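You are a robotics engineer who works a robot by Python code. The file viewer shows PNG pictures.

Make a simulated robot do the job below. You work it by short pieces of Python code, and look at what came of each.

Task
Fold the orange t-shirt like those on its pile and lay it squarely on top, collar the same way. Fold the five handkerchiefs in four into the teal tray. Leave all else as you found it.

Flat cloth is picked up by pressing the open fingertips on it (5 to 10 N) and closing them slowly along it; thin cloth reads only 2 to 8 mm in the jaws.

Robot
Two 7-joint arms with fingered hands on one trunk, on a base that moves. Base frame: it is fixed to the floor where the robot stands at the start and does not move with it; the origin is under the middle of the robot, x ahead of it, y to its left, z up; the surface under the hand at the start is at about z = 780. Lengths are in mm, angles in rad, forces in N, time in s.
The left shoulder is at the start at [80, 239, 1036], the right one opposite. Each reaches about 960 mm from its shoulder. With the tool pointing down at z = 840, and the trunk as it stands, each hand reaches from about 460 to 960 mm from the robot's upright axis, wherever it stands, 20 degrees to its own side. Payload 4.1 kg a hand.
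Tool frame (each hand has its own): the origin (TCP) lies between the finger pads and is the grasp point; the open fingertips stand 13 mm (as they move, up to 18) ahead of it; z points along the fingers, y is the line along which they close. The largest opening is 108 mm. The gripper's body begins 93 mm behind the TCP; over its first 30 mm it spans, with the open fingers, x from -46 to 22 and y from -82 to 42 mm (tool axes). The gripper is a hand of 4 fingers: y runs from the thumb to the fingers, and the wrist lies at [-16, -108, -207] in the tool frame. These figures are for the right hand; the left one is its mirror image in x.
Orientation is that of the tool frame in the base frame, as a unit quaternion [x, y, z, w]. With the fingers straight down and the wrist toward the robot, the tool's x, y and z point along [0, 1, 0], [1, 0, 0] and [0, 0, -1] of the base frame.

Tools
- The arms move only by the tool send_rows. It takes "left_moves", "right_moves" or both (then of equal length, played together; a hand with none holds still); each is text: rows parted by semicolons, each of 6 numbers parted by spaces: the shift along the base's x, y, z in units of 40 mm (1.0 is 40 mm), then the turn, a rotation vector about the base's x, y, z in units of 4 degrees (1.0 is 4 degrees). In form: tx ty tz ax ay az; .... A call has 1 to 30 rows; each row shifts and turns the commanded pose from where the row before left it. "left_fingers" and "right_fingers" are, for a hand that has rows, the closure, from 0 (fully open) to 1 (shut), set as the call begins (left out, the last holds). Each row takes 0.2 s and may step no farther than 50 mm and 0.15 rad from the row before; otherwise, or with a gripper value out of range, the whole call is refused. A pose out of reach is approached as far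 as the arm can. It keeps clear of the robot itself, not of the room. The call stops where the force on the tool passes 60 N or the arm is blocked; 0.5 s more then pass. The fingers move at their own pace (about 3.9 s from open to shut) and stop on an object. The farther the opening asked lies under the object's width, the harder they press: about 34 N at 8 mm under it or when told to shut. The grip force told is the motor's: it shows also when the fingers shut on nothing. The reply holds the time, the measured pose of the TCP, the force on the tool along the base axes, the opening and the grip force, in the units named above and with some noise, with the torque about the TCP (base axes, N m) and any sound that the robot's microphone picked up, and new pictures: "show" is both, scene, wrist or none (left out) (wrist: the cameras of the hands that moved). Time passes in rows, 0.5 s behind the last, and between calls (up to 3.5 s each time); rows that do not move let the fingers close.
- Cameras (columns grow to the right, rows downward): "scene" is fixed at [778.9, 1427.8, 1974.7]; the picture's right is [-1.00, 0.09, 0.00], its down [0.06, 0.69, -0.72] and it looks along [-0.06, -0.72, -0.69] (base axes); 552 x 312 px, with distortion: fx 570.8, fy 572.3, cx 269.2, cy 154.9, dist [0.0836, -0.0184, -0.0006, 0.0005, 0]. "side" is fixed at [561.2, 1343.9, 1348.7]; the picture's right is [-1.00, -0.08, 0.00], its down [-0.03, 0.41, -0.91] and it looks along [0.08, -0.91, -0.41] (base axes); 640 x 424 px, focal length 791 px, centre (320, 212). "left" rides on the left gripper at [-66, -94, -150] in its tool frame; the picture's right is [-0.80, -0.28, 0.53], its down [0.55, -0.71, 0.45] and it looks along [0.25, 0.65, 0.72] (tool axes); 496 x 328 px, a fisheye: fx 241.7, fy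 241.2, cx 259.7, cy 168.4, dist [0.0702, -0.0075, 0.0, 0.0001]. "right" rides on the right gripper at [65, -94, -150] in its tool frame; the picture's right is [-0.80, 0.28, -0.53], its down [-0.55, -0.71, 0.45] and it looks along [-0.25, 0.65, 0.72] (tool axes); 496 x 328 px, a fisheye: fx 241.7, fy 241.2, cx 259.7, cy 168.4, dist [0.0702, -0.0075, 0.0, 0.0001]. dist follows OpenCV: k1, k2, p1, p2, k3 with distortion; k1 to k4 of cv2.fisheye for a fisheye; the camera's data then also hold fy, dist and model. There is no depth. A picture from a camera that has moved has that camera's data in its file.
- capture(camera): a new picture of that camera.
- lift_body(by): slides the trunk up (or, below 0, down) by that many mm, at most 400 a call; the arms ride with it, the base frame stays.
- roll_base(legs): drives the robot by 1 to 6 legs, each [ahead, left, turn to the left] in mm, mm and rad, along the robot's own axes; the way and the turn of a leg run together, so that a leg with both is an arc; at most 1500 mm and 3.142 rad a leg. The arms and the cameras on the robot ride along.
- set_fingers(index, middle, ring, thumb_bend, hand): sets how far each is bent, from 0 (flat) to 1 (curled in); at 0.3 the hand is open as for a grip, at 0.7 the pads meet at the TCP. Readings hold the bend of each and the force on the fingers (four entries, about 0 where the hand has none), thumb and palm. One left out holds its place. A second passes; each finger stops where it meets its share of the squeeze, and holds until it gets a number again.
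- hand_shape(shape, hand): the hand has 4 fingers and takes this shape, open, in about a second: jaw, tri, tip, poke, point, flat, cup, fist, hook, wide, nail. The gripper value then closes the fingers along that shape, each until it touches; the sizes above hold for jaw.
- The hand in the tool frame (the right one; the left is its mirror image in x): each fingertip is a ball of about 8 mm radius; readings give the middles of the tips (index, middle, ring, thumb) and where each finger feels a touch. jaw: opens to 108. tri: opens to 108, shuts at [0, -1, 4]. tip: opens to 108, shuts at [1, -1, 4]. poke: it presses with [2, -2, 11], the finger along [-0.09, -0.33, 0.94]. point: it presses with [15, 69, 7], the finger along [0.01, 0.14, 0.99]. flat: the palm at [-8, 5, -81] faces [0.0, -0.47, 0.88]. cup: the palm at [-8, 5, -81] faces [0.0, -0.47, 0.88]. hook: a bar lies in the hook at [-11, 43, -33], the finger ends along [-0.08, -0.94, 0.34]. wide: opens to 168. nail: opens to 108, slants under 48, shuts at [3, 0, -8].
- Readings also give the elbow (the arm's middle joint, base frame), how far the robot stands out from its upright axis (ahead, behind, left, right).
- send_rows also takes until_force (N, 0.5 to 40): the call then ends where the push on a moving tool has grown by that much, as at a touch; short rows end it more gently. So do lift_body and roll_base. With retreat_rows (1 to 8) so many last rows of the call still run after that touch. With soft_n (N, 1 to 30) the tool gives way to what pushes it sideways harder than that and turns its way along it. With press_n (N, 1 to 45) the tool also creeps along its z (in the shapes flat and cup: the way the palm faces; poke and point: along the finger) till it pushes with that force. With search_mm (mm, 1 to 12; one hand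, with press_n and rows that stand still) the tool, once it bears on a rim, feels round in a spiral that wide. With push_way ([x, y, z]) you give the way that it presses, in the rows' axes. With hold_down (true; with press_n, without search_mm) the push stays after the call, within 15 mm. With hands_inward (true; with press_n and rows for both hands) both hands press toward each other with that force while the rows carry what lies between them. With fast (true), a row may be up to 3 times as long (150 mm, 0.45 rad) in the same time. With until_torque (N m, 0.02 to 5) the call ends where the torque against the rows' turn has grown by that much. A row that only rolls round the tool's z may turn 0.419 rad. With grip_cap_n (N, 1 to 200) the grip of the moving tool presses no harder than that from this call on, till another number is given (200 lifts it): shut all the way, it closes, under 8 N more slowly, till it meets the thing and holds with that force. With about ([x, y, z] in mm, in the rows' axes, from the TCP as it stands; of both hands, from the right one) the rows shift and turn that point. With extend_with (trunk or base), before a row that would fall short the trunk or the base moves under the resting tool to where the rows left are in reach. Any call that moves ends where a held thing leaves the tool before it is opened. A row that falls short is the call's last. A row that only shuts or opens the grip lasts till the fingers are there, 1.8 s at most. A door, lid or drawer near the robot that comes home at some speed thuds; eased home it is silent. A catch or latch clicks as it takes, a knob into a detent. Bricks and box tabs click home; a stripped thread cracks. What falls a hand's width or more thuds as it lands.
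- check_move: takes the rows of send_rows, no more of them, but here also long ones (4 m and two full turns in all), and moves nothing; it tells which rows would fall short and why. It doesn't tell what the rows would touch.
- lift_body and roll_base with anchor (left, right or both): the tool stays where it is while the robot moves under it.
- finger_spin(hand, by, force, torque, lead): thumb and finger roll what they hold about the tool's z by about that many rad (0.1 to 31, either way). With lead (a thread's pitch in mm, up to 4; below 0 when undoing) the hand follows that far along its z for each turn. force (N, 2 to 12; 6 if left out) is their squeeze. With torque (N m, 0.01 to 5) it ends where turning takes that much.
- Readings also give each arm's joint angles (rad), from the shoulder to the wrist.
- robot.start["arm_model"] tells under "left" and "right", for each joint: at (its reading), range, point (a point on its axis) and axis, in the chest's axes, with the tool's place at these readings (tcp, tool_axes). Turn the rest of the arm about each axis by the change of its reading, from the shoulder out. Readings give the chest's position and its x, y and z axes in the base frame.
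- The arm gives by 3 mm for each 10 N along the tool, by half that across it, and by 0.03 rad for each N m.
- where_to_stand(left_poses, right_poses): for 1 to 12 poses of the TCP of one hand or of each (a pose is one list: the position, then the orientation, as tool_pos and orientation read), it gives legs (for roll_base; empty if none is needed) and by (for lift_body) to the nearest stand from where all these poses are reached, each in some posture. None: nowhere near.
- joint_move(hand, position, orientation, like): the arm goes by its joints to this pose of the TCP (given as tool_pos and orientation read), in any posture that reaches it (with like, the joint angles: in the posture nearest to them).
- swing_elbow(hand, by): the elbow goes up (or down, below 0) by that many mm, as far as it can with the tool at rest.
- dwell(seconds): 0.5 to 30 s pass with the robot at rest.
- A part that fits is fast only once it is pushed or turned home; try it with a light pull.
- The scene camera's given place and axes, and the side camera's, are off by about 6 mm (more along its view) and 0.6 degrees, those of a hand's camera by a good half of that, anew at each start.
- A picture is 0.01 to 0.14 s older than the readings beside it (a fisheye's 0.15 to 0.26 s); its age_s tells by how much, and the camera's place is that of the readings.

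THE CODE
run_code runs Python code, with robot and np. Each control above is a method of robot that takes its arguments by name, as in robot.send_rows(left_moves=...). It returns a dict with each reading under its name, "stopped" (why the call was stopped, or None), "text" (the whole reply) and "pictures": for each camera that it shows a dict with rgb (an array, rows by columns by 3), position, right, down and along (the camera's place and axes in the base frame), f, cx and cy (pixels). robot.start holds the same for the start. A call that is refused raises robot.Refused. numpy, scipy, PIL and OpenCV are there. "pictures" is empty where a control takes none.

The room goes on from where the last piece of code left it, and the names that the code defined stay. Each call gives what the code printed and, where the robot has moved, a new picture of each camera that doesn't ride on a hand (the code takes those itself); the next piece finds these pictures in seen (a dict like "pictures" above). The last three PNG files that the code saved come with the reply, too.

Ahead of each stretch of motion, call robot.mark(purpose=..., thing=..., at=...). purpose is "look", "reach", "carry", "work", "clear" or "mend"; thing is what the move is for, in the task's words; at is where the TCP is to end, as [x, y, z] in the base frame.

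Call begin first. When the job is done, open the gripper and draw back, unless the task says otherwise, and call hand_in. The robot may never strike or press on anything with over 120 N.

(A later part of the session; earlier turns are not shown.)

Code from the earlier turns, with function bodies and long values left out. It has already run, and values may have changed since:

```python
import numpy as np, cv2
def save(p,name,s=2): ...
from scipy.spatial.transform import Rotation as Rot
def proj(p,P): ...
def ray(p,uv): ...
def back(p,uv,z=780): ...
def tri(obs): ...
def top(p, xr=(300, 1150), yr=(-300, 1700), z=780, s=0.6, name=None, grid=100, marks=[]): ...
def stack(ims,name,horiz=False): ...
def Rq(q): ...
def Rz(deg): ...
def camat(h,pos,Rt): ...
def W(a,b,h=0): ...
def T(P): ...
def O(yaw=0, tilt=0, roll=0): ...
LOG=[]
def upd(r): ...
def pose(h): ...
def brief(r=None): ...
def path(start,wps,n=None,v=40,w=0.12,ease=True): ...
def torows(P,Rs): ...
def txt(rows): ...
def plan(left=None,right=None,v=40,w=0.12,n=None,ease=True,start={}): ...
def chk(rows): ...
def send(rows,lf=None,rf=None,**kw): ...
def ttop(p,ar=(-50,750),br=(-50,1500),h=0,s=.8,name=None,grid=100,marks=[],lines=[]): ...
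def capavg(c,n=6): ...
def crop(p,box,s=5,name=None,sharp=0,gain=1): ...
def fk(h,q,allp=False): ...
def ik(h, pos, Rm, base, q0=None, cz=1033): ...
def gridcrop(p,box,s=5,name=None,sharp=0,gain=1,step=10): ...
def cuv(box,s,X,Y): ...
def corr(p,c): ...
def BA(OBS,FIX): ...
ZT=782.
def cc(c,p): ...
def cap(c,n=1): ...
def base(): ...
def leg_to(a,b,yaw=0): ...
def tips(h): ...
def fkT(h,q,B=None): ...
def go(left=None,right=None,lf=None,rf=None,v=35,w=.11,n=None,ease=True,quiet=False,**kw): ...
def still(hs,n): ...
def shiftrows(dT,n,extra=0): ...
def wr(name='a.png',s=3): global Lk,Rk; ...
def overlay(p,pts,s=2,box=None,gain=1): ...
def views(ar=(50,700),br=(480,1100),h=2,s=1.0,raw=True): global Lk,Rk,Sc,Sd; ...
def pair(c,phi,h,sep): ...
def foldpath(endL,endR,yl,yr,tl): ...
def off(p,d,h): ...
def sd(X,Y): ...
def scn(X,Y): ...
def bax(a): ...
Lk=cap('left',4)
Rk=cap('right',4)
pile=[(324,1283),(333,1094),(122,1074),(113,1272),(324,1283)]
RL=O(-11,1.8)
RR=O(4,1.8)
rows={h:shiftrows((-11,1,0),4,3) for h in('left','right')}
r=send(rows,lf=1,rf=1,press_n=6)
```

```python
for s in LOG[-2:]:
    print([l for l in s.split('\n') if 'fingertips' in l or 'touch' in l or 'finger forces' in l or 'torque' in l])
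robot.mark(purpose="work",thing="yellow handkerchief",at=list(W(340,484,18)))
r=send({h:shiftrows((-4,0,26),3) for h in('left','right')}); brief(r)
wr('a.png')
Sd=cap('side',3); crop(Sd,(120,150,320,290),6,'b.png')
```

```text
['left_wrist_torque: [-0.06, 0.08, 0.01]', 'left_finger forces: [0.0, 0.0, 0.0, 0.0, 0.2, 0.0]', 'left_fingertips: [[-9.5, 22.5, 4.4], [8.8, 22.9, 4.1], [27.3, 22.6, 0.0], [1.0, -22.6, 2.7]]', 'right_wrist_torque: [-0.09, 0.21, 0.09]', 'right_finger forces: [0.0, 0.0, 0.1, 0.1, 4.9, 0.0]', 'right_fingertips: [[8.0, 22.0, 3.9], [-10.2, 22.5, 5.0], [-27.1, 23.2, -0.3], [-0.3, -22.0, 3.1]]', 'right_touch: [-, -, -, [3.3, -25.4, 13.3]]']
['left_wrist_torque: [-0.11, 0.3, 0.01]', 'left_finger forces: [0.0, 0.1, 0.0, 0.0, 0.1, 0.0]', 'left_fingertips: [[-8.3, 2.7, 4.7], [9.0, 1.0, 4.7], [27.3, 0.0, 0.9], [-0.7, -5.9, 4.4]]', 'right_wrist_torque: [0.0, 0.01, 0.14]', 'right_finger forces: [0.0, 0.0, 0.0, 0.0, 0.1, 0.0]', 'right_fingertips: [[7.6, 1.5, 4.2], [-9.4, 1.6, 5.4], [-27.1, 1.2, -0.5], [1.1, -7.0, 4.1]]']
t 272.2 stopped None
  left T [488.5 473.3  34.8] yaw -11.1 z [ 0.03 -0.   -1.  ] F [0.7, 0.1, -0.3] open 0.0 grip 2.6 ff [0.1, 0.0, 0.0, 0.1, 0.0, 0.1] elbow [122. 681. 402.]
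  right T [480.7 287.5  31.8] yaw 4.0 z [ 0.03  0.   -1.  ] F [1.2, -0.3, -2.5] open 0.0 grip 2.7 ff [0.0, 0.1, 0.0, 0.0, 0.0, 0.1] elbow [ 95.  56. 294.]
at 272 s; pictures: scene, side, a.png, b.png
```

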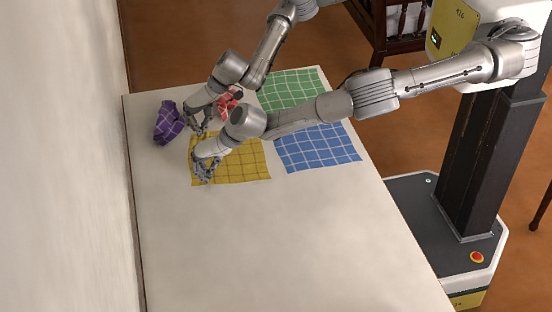

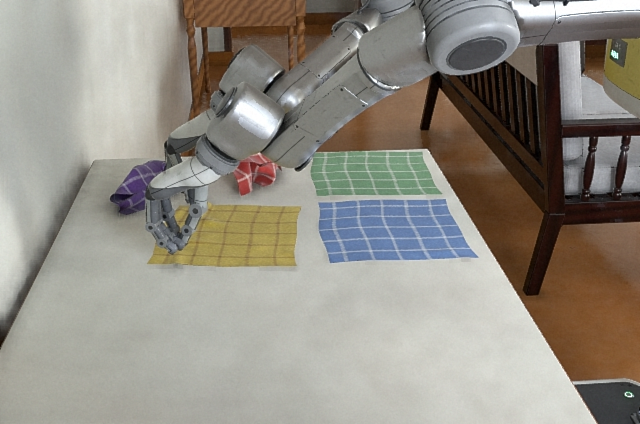

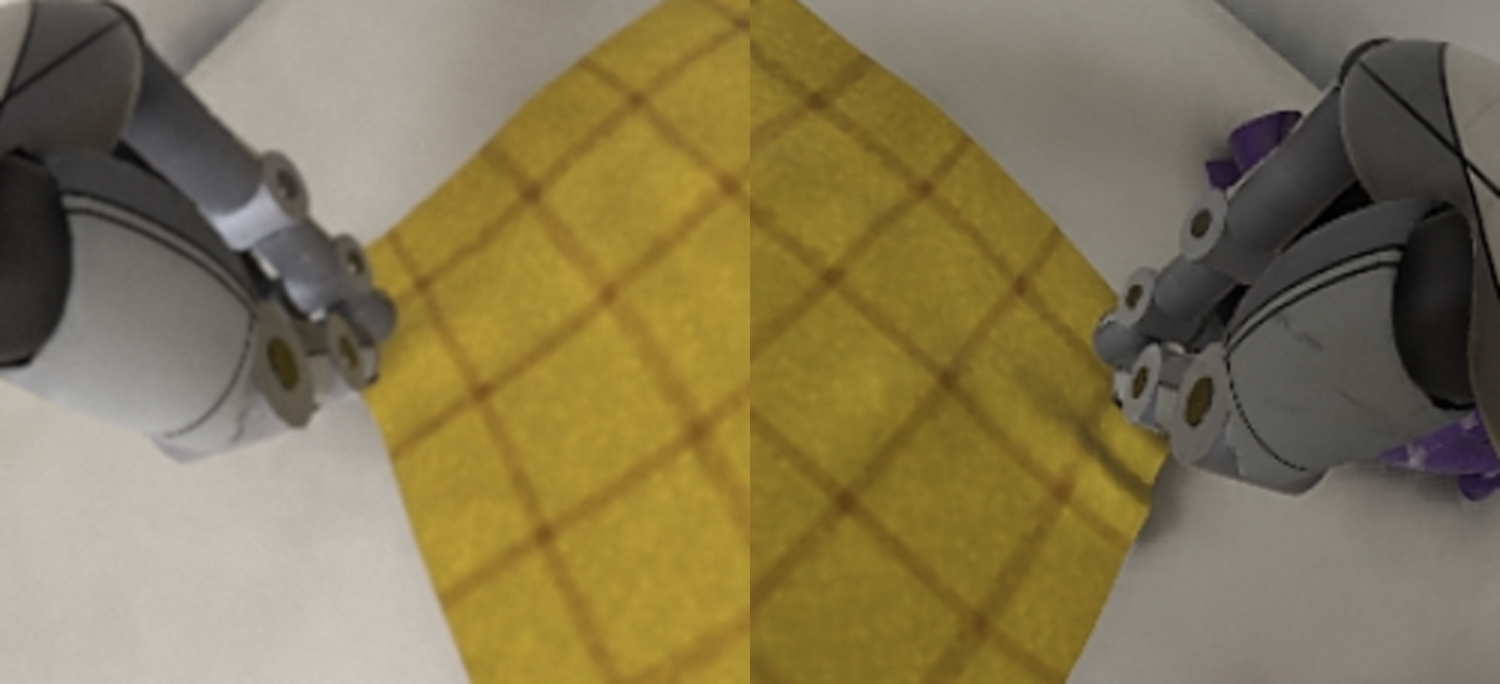

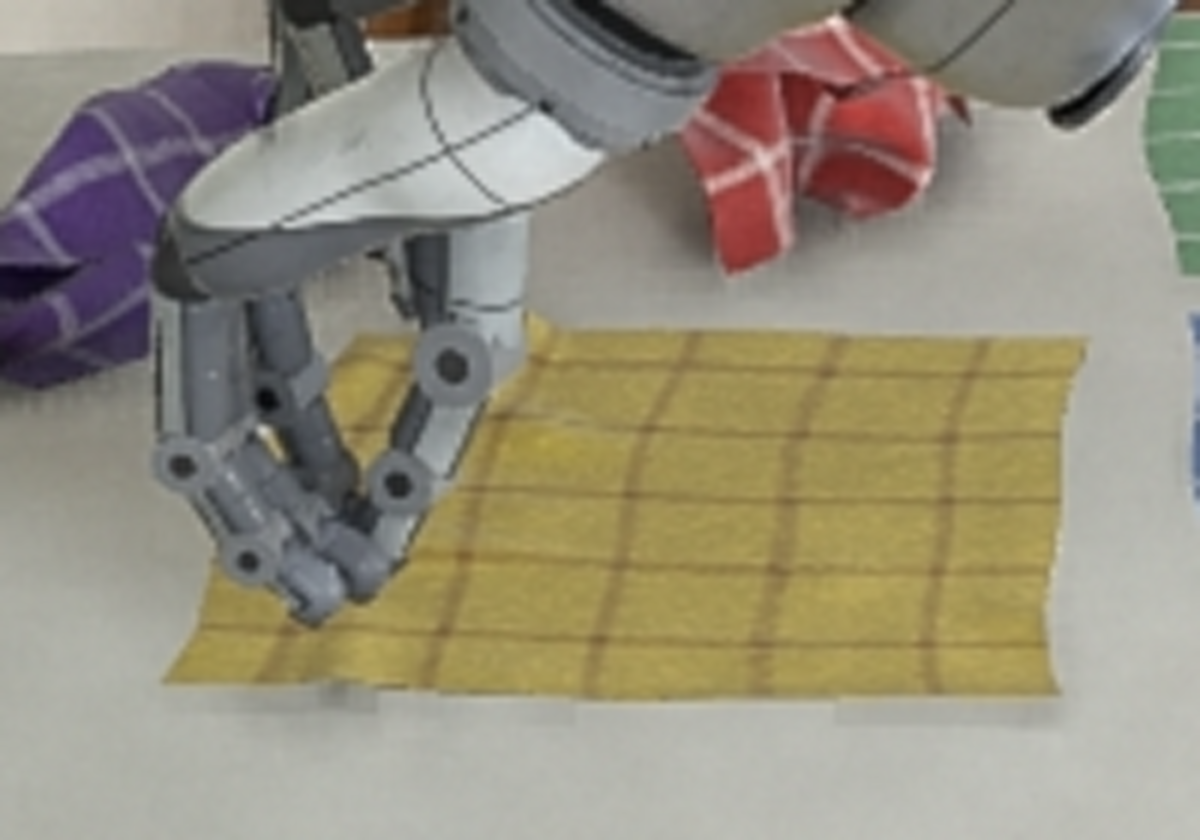

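```python
import re
for i,s in enumerate(LOG):
    for h in('left','right'):
        m=re.search(h+r'_touch: (.*)',s)
        if m:
            g=lambda k: re.search(h+'_'+k+r': (.*)',s).group(1)
            q=np.array(eval(g('orientation'))); Rm=Rot.from_quat(q).as_matrix()
            print(i,h,'open',g('opening'),'ff',g('finger forces'),'touch',m.group(1),'tips',g('fingertips'),'h %.1f'%(eval(g('tool_pos'))[2]-ZT),'ytilt %.1f xtilt %.1f'%(np.degrees(Rm[2,1]),np.degrees(Rm[2,0])))
```

```text
55 left open 37.5 ff [0.0, 0.1, 0.1, 0.0, 3.2, 0.1] touch [-, -, -, [-2.4, -30.2, 12.8]] tips [[-9.0, 26.7, 4.5], [9.5, 26.4, 4.4], [27.0, 25.7, 0.9], [2.2, -26.8, 3.0]] h 12.3 ytilt 2.0 xtilt 0.0
80 right open 28.8 ff [0.0, 0.0, 0.1, 0.1, 4.9, 0.0] touch [-, -, -, [3.3, -25.4, 13.3]] tips [[8.0, 22.0, 3.9], [-10.2, 22.5, 5.0], [-27.1, 23.2, -0.3], [-0.3, -22.0, 3.1]] h 10.8 ytilt 1.9 xtilt 0.0
at 272 s; pictures: none, as the robot has not moved
```

```python
views((250,600),(220,560),1,1.6,raw=False)
```

```text
at 272 s; pictures: b.png
```

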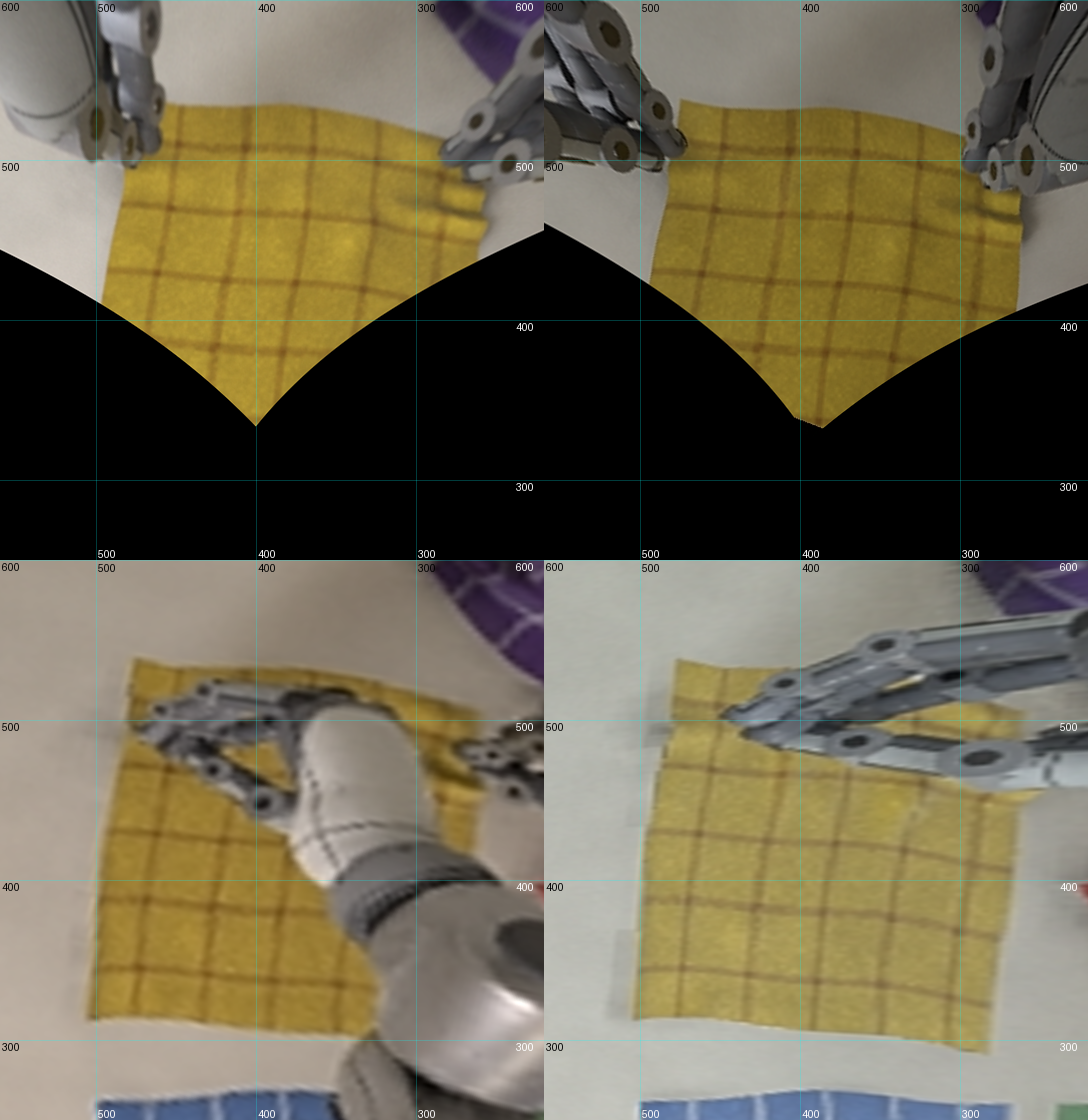

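```python
RL=O(-11,-2);RR=O(0,-2)
robot.mark(purpose="mend",thing="yellow handkerchief",at=list(W(503,460,13)))
rows=plan(left=[(W(503,460,32),RL)],right=[(W(481,283,31),RR)],n=5)
r2=plan(left=[(W(503,460,14.5),RL)],right=[(W(481,283,14),RR)],n=3,start={'left':(W(503,460,32),RL),'right':(W(481,283,31),RR)})
rows={h:np.r_[rows[h],r2[h]] for h in rows}; print(chk(rows)[:40])
r=send(rows,lf=.665,rf=.665); brief(r)
r=send(still(['left','right'],3),press_n=8); brief(r)
print([l for l in LOG[-1].split('\n') if 'fingertips' in l or 'touch' in l or 'torque' in l])
wr('a.png')
```

```text
every row is in reach
left fingertips at
t 274.4 stopped None
  left T [504.1 459.9  14. ] yaw -11.2 z [-0.03  0.   -1.  ] F [0.7, -0.2, 0.3] open 35.8 grip 0.0 ff [0.1, 0.0, 0.1, 0.1, 0.0, 0.1] elbow [125. 634. 380.]
  right T [480.4 282.3  13.9] yaw 0.2 z [-0.03 -0.   -1.  ] F [3.1, -1.3, -1.0] open 35.2 grip 0.0 ff [0.0, 0.1, 0.0, 0.1, 0.1, 0.1] elbow [ 98.  74. 291.]
t 275.5 stopped None
  left T [504.8 458.8  12.4] yaw -11.2 z [-0.02 -0.   -1.  ] F [1.5, -0.6, 7.0] open 35.8 grip 0.0 ff [0.0, 0.0, 0.1, 0.0, 0.1, 0.1] elbow [125. 632. 375.]
  right T [481.3 283.   10.5] yaw 0.2 z [-0.02  0.   -1.  ] F [2.3, -1.3, 8.7] open 35.5 grip 0.2 ff [0.0, 0.0, 0.0, 0.0, 0.0, 0.0] elbow [ 97.  76. 287.]
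['left_wrist_torque: [-0.17, -0.11, 0.04]', 'left_fingertips: [[-8.7, 25.5, 4.5], [9.8, 25.0, 4.2], [26.9, 26.0, 0.1], [2.0, -26.2, 3.2]]', 'right_wrist_torque: [0.36, -0.25, 0.23]', 'right_fingertips: [[8.1, 25.3, 5.1], [-9.8, 24.6, 4.2], [-27.3, 24.9, 0.1], [-1.7, -26.0, 2.9]]']
at 276 s; pictures: scene, side, a.png
```

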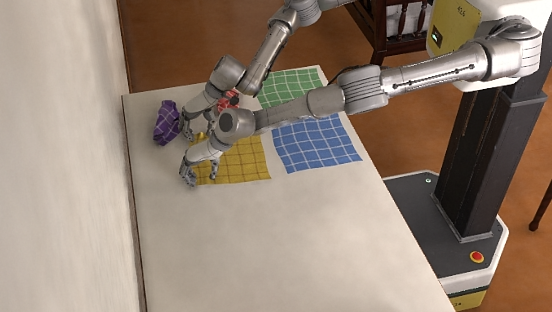

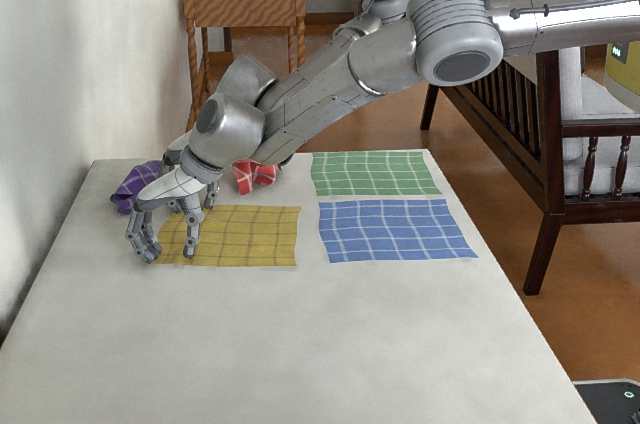

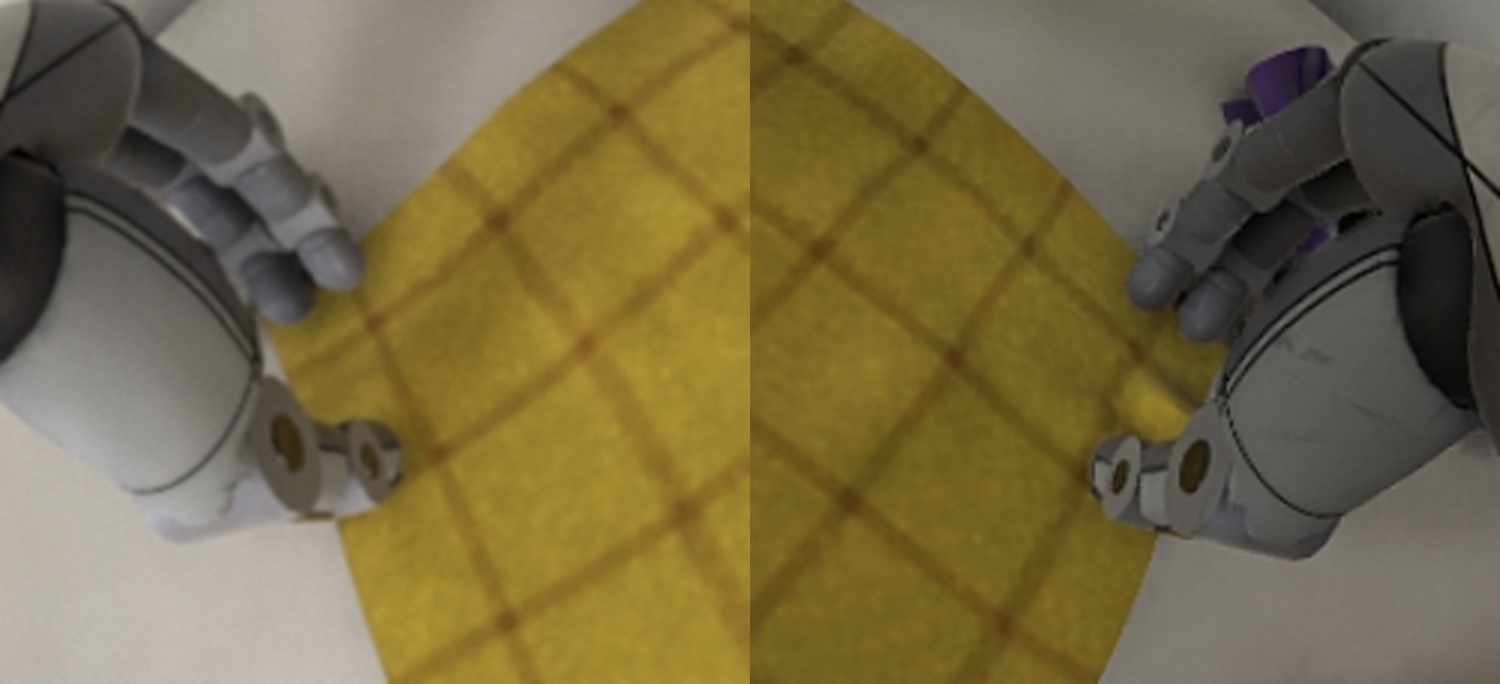

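```python
r=send(still(['left','right'],3),lf=.85,rf=.85,press_n=8); brief(r)
print([l for l in LOG[-1].split('\n') if 'fingertips' in l or 'touch' in l or 'torque' in l])
wr('a.png')
```

```text
t 277.2 stopped None
  left T [504.4 459.1  11. ] yaw -11.1 z [-0.03  0.   -1.  ] F [2.6, -1.2, 6.1] open 10.2 grip 3.0 ff [0.0, 0.0, 0.0, 0.0, 0.0, 0.0] elbow [125. 632. 374.]
  right T [480.8 283.2   8.6] yaw 0.3 z [-0.03 -0.   -1.  ] F [-0.6, 0.4, 6.9] open 13.0 grip 3.3 ff [0.0, 0.0, 0.1, 0.0, 0.0, 0.0] elbow [ 96.  77. 287.]
['left_wrist_torque: [-0.04, 0.03, 0.05]', 'left_fingertips: [[-7.3, 9.0, 2.6], [10.2, 11.4, 3.4], [27.2, 8.5, 0.5], [-2.2, -5.9, 1.1]]', 'right_wrist_torque: [0.15, -0.35, 0.2]', 'right_fingertips: [[8.1, 8.5, 2.2], [-9.6, 10.6, 3.6], [-27.3, 10.6, 0.1], [1.5, -5.0, -0.3]]']
at 277 s; pictures: scene, side, a.png
```

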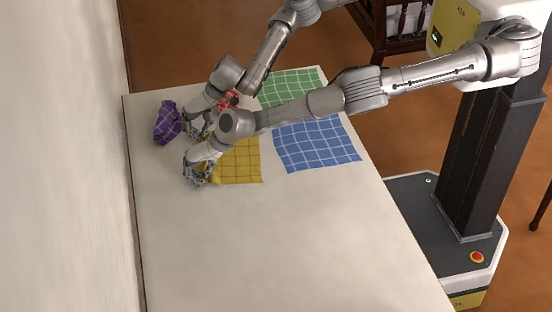

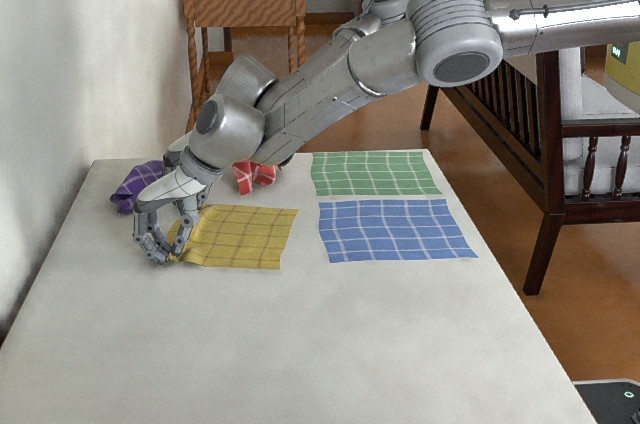

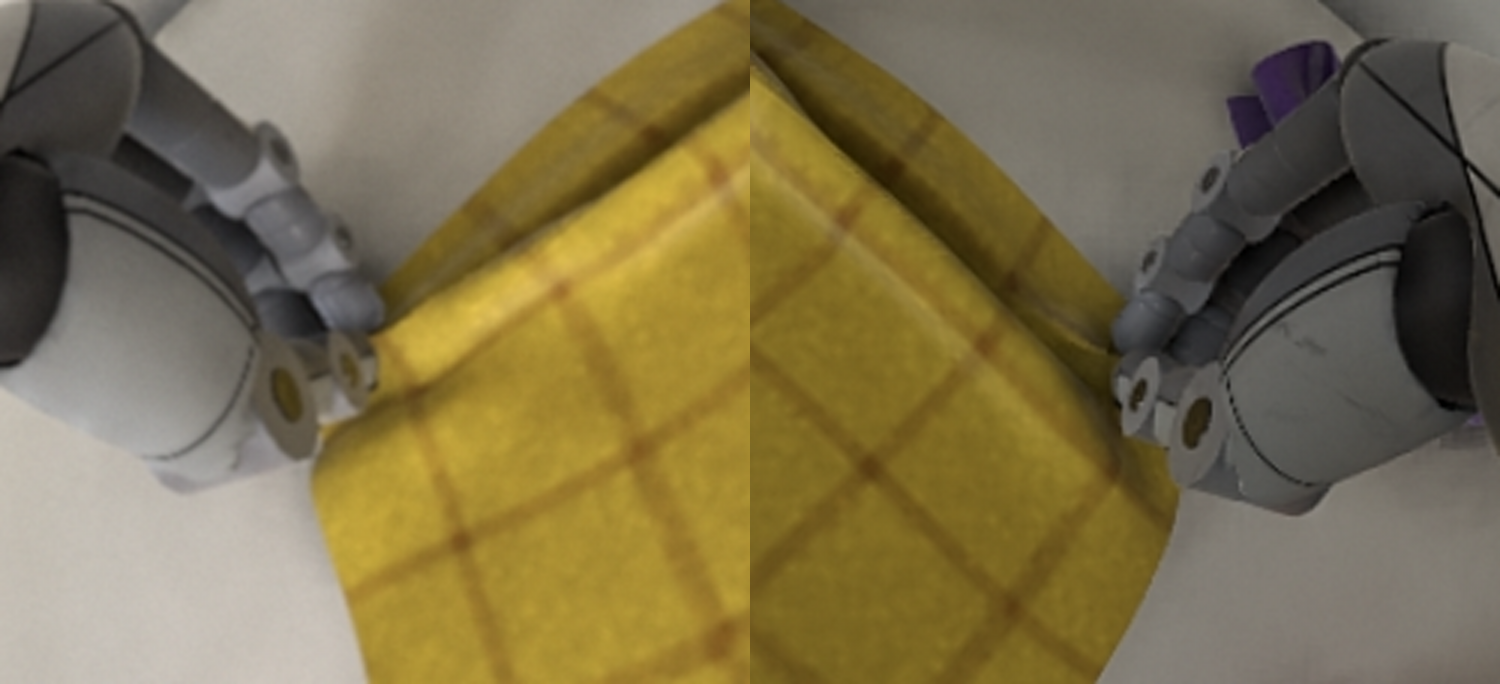

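```python
r=send(still(['left','right'],3),lf=1,rf=1,press_n=6); brief(r)
print([l for l in LOG[-1].split('\n') if 'fingertips' in l or 'touch' in l or 'torque' in l])
robot.mark(purpose="work",thing="yellow handkerchief",at=list(W(360,484,18)))
r=send({h:shiftrows((-6,0,32),3) for h in('left','right')}); brief(r)
wr('a.png')
Sd=cap('side',3); crop(Sd,(120,150,320,290),6,'b.png')
```

```text
t 279.3 stopped None
  left T [503.6 459.7  11.6] yaw -11.1 z [-0.03  0.   -1.  ] F [2.1, -1.0, 4.8] open 1.8 grip 34.2 ff [0.0, 0.0, 0.0, 0.0, 0.1, 0.0] elbow [125. 632. 375.]
  right T [480.2 282.9   9.9] yaw -0.1 z [-0.03  0.01 -1.  ] F [-1.9, 1.4, 8.2] open 2.5 grip 33.9 ff [0.1, 0.0, 0.0, 0.0, 0.0, 0.0] elbow [ 97.  77. 287.]
['left_wrist_torque: [-0.07, 0.14, 0.08]', 'left_fingertips: [[-9.0, 8.4, 4.0], [10.0, 6.2, 1.8], [27.3, 3.9, -0.4], [-1.5, -5.0, 2.5]]', 'right_wrist_torque: [0.14, -0.1, -0.07]', 'right_fingertips: [[9.8, 9.3, 4.4], [-9.8, 0.3, -0.6], [-26.7, 6.0, 0.2], [4.2, 6.0, -2.9]]']
t 280.6 stopped stopped in row 3 (right hand): the held thing left the tool; the commanded pose is now the measured one
  left T [498.2 459.9  34.5] yaw -11.2 z [-0.03  0.   -1.  ] F [-0.2, -0.9, -1.5] open 0.0 grip 33.6 ff [0.0, 0.0, 0.0, 0.0, 0.0, 0.1] elbow [126. 646. 400.]
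  right T [474.9 282.9  32.5] yaw -0.2 z [-0.04  0.   -1.  ] F [2.5, 0.1, -1.2] open 0.0 grip 13.5 ff [0.0, 0.1, 0.0, 0.0, 0.0, 0.1] elbow [ 97.  64. 299.]
at 281 s; pictures: scene, side, a.png, b.png
```

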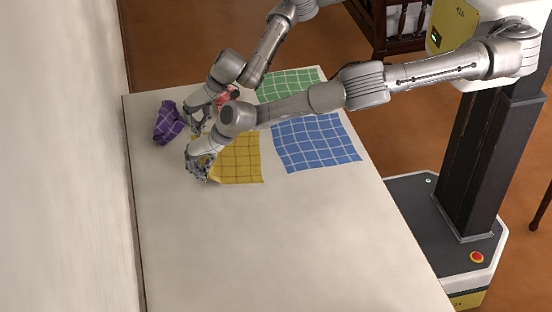

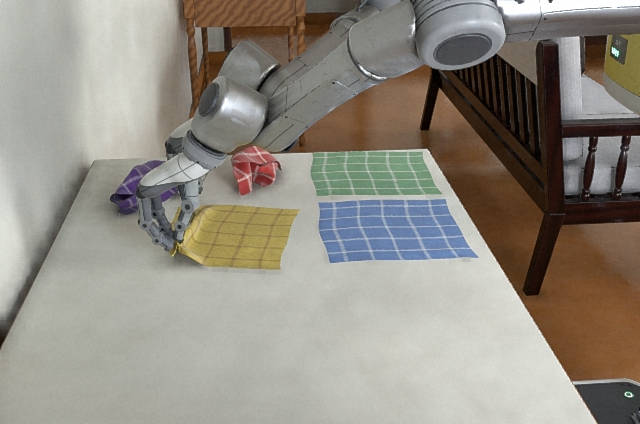

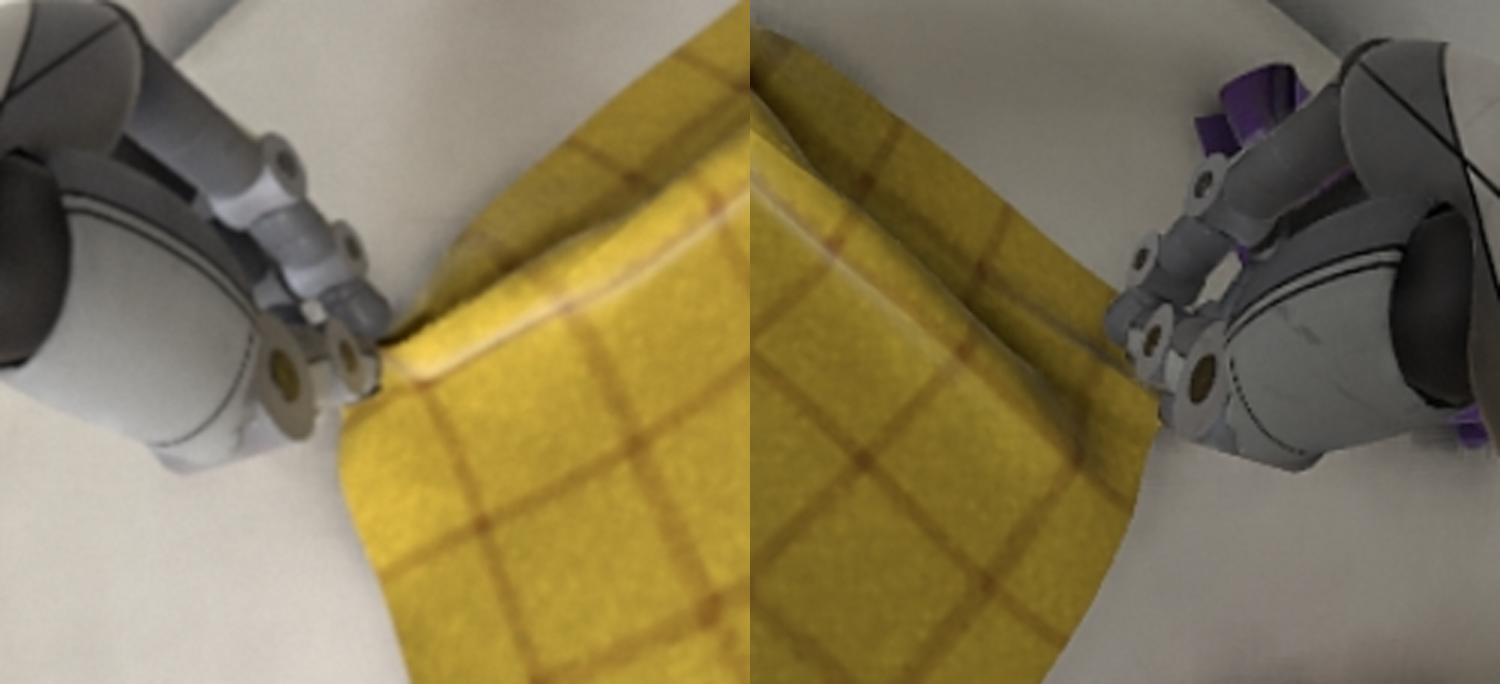

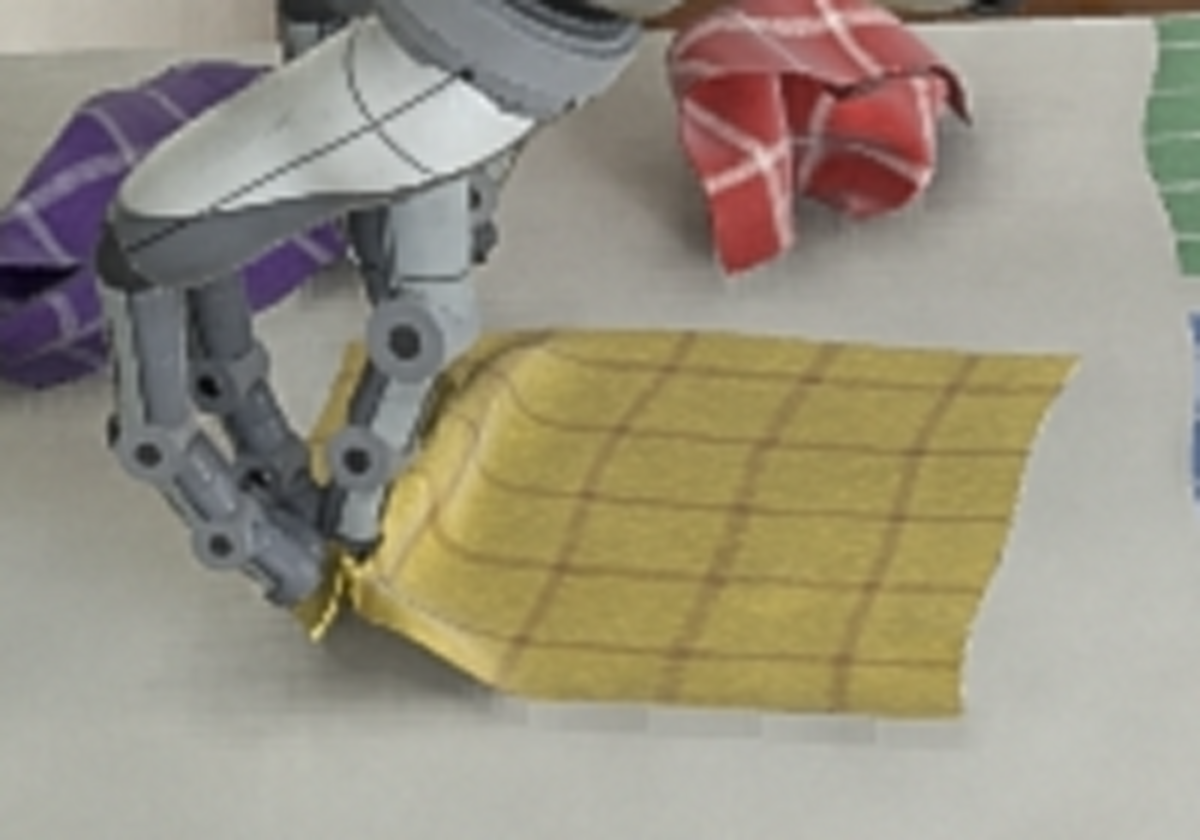

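```python
views((250,600),(220,560),1,1.6,raw=False); brief()
```

```text
t 280.6 stopped stopped in row 3 (right hand): the held thing left the tool; the commanded pose is now the measured one
  left T [498.2 459.9  34.5] yaw -11.2 z [-0.03  0.   -1.  ] F [-0.2, -0.9, -1.5] open 0.0 grip 33.6 ff [0.0, 0.0, 0.0, 0.0, 0.0, 0.1] elbow [126. 646. 400.]
  right T [474.9 282.9  32.5] yaw -0.2 z [-0.04  0.   -1.  ] F [2.5, 0.1, -1.2] open 0.0 grip 13.5 ff [0.0, 0.1, 0.0, 0.0, 0.0, 0.1] elbow [ 97.  64. 299.]
at 281 s; pictures: b.png
```

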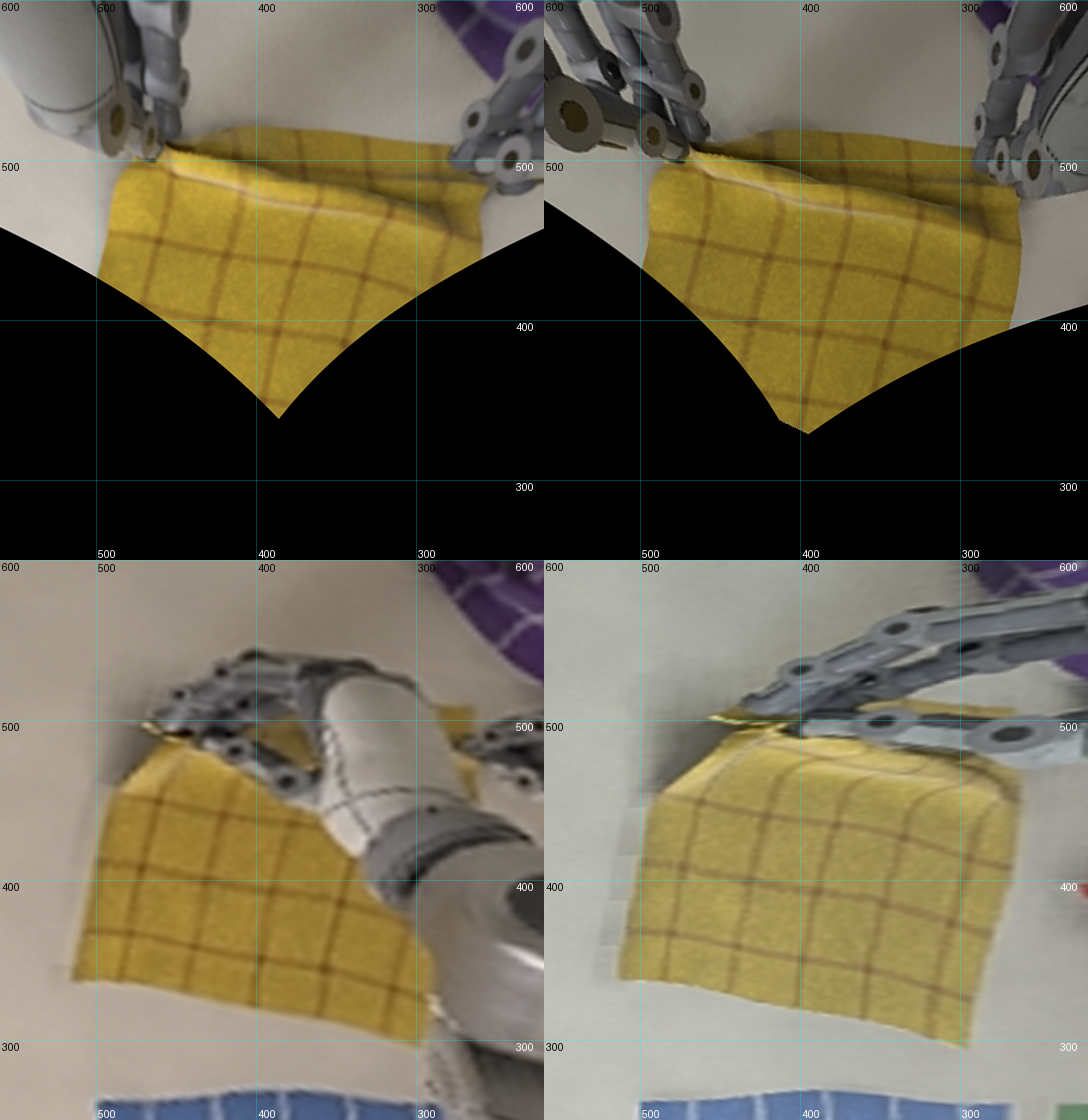

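```python
RR=O(-4,-.3)
robot.mark(purpose="mend",thing="yellow handkerchief",at=list(W(471,286,12)))
rows=plan(right=[(W(471,286,33),RR)],n=7)
r2=plan(right=[(W(471,286,13.5),RR)],n=3,start={'right':(W(471,286,33),RR)})
rows={h:np.r_[rows[h],r2[h]] for h in rows}; print(chk(rows)[:40])
r=send(rows,rf=.58); brief(r)
def ft(): print([l for l in LOG[-1].split('\n') if 'fingertips' in l or 'touch' in l])
r=send(still(['right'],3),press_n=8); brief(r); ft()
wr('b.png')
r=send(still(['right'],4),rf=.78,press_n=8); brief(r); ft()
wr('a.png')
```

```text
every row is in reach
right fingertips a
t 283.1 stopped None
  left T [498.2 460.   34.2] yaw -11.2 z [-0.03  0.   -1.  ] F [0.1, -1.0, -1.2] open 0.0 grip 33.8 ff [0.0, 0.0, 0.0, 0.1, 0.0, 0.0] elbow [126. 646. 399.]
  right T [470.6 285.7  13.2] yaw -3.8 z [-0.01 -0.   -1.  ] F [0.6, -0.5, -0.8] open 44.2 grip 0.0 ff [0.0, 0.0, 0.0, 0.0, 0.0, 0.0] elbow [ 94.  68. 283.]
t 284.4 stopped None
  left T [497.6 460.2  34.6] yaw -11.2 z [-0.03  0.   -1.  ] F [0.1, -1.1, -1.4] open 0.0 grip 33.7 ff [0.1, 0.0, 0.0, 0.1, 0.0, 0.0] elbow [126. 646. 398.]
  right T [471.1 286.   10.2] yaw -3.9 z [ 0. -0. -1.] F [0.4, -0.6, 7.5] open 44.8 grip 0.1 ff [0.1, 0.0, 0.1, 0.1, 1.4, 0.0] elbow [ 92.  70. 279.]
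['left_fingertips: [[-9.6, 8.1, 5.6], [9.8, 4.0, 1.8], [27.6, 0.5, 0.6], [-1.5, -2.5, 2.5]]', 'right_fingertips: [[9.3, 29.4, 4.3], [-8.9, 29.8, 3.9], [-27.8, 30.8, -0.2], [-3.4, -31.3, 2.7]]', 'right_touch: [-, -, -, [0.2, -35.5, 12.8]]']
t 286.4 stopped None
  left T [497.5 460.1  34.9] yaw -11.2 z [-0.03  0.   -1.  ] F [-0.2, -1.1, -1.3] open 0.0 grip 33.9 ff [0.0, 0.0, 0.0, 0.0, 0.0, 0.0] elbow [126. 646. 399.]
  right T [472.5 286.3   8.9] yaw -3.8 z [ 0.  0. -1.] F [3.2, -1.1, 10.3] open 14.0 grip 1.4 ff [0.0, 0.1, 0.1, 0.0, 1.3, 0.0] elbow [ 92.  71. 278.]
['left_fingertips: [[-9.6, 8.1, 5.6], [9.8, 4.0, 1.8], [27.6, 0.5, 0.6], [-1.5, -2.5, 2.5]]', 'right_fingertips: [[8.8, 8.8, 3.1], [-9.1, 12.2, 3.6], [-26.7, 8.7, 0.9], [1.3, -11.1, 2.0]]', 'right_touch: [-, -, -, [4.5, -14.4, 11.0]]']
at 286 s; pictures: scene, side, b.png, a.png
```

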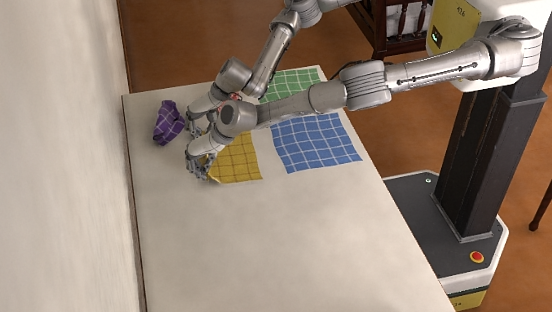

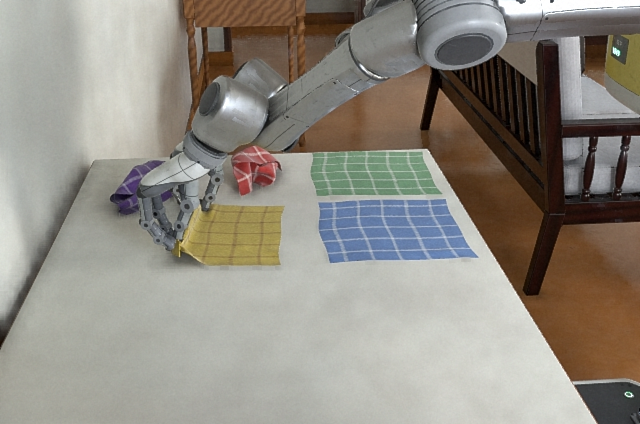

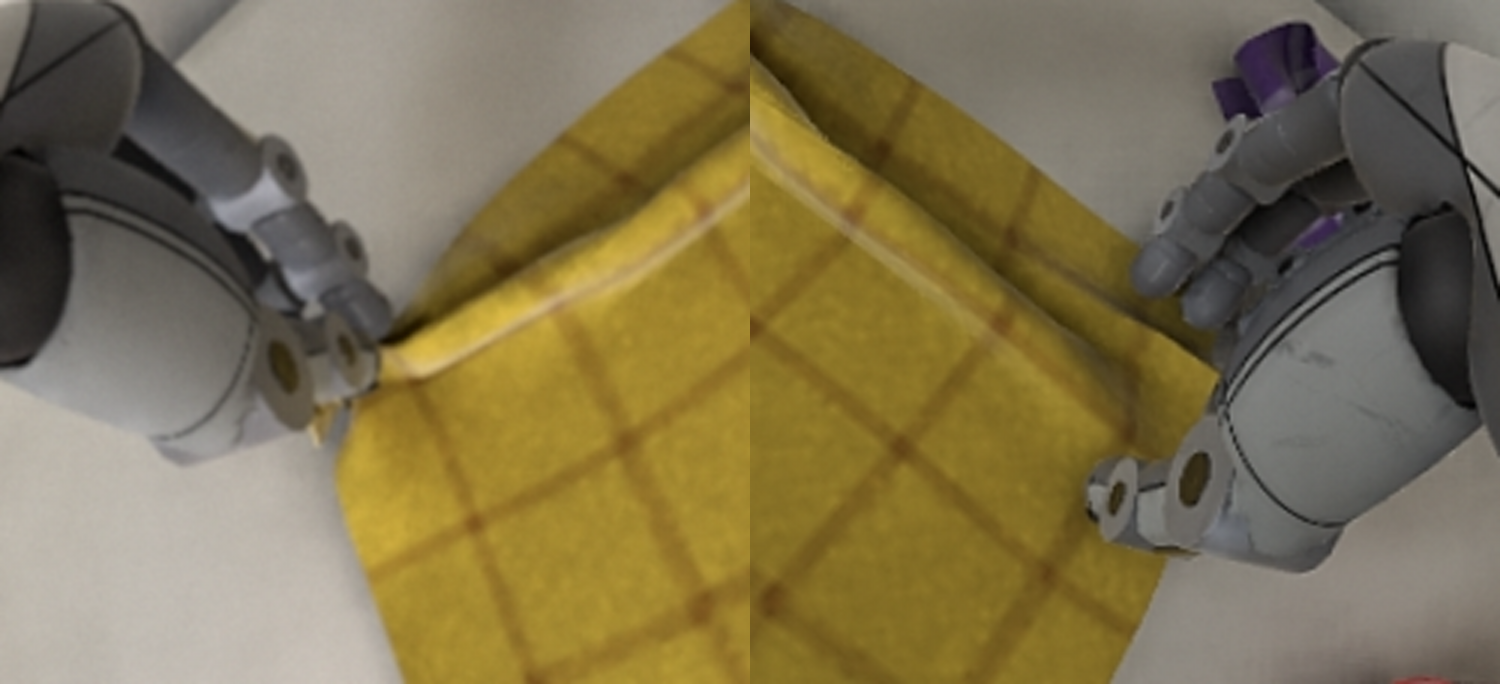

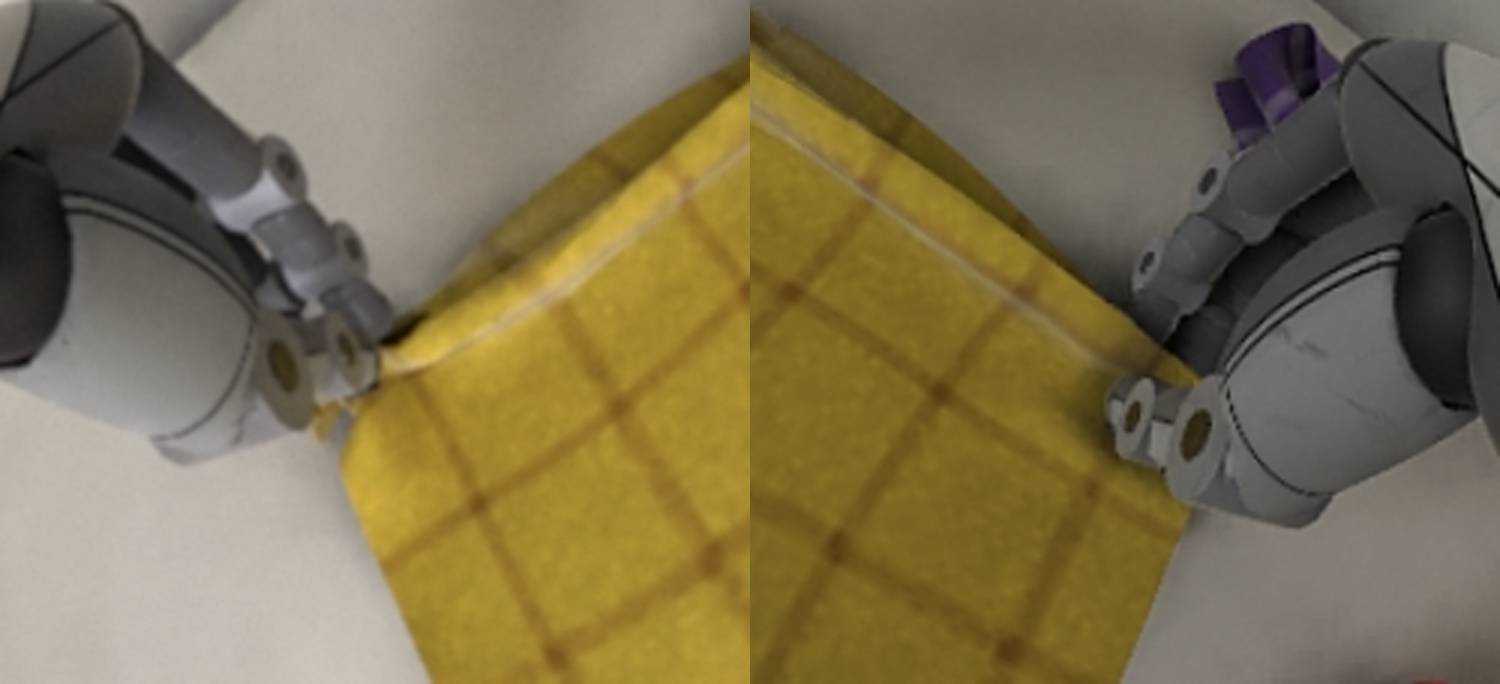

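```python
r=send(still(['right'],3),rf=1,press_n=4); brief(r); ft()
robot.mark(purpose="work",thing="yellow handkerchief",at=list(W(390,484,22)))
r=send({'right':shiftrows((-3,0,28),3)}); brief(r); ft()
views((250,600),(220,560),1,1.6)
```

```text
t 287.8 stopped None
  left T [498.  460.   34.5] yaw -11.2 z [-0.03  0.   -1.  ] F [0.0, -1.1, -1.5] open 0.0 grip 34.5 ff [0.1, 0.0, 0.0, 0.0, 0.1, 0.0] elbow [126. 646. 399.]
  right T [471.2 285.7   9.5] yaw -3.9 z [ 0. -0. -1.] F [1.7, -1.4, 5.1] open 3.2 grip 34.1 ff [0.0, 0.1, 0.0, 0.0, 0.0, 0.0] elbow [ 92.  69. 278.]
['left_fingertips: [[-9.6, 8.1, 5.6], [9.8, 4.0, 1.8], [27.6, 0.5, 0.6], [-1.5, -2.5, 2.5]]', 'right_fingertips: [[9.1, 7.3, 2.5], [-9.2, 7.8, 2.3], [-27.1, 3.4, 1.0], [1.3, -5.5, 0.9]]']
t 288.9 stopped None
  left T [498.3 460.   34.4] yaw -11.2 z [-0.03  0.   -1.  ] F [0.1, -1.1, -1.4] open 0.0 grip 34.3 ff [0.0, 0.1, 0.0, 0.0, 0.0, 0.1] elbow [126. 646. 399.]
  right T [467.9 286.4  35.3] yaw -3.9 z [-0.01  0.01 -1.  ] F [1.4, -1.0, -3.1] open 0.0 grip 34.2 ff [0.0, 0.0, 0.1, 0.1, 0.0, 0.1] elbow [ 94.  60. 291.]
['left_fingertips: [[-9.6, 8.1, 5.6], [9.8, 4.0, 1.8], [27.6, 0.5, 0.6], [-1.5, -2.5, 2.5]]', 'right_fingertips: [[10.1, 7.8, 4.7], [-8.8, 6.0, 4.0], [-27.1, 0.8, 1.2], [1.9, -4.2, 1.3]]']
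at 289 s; pictures: scene, side, a.png, b.png
```

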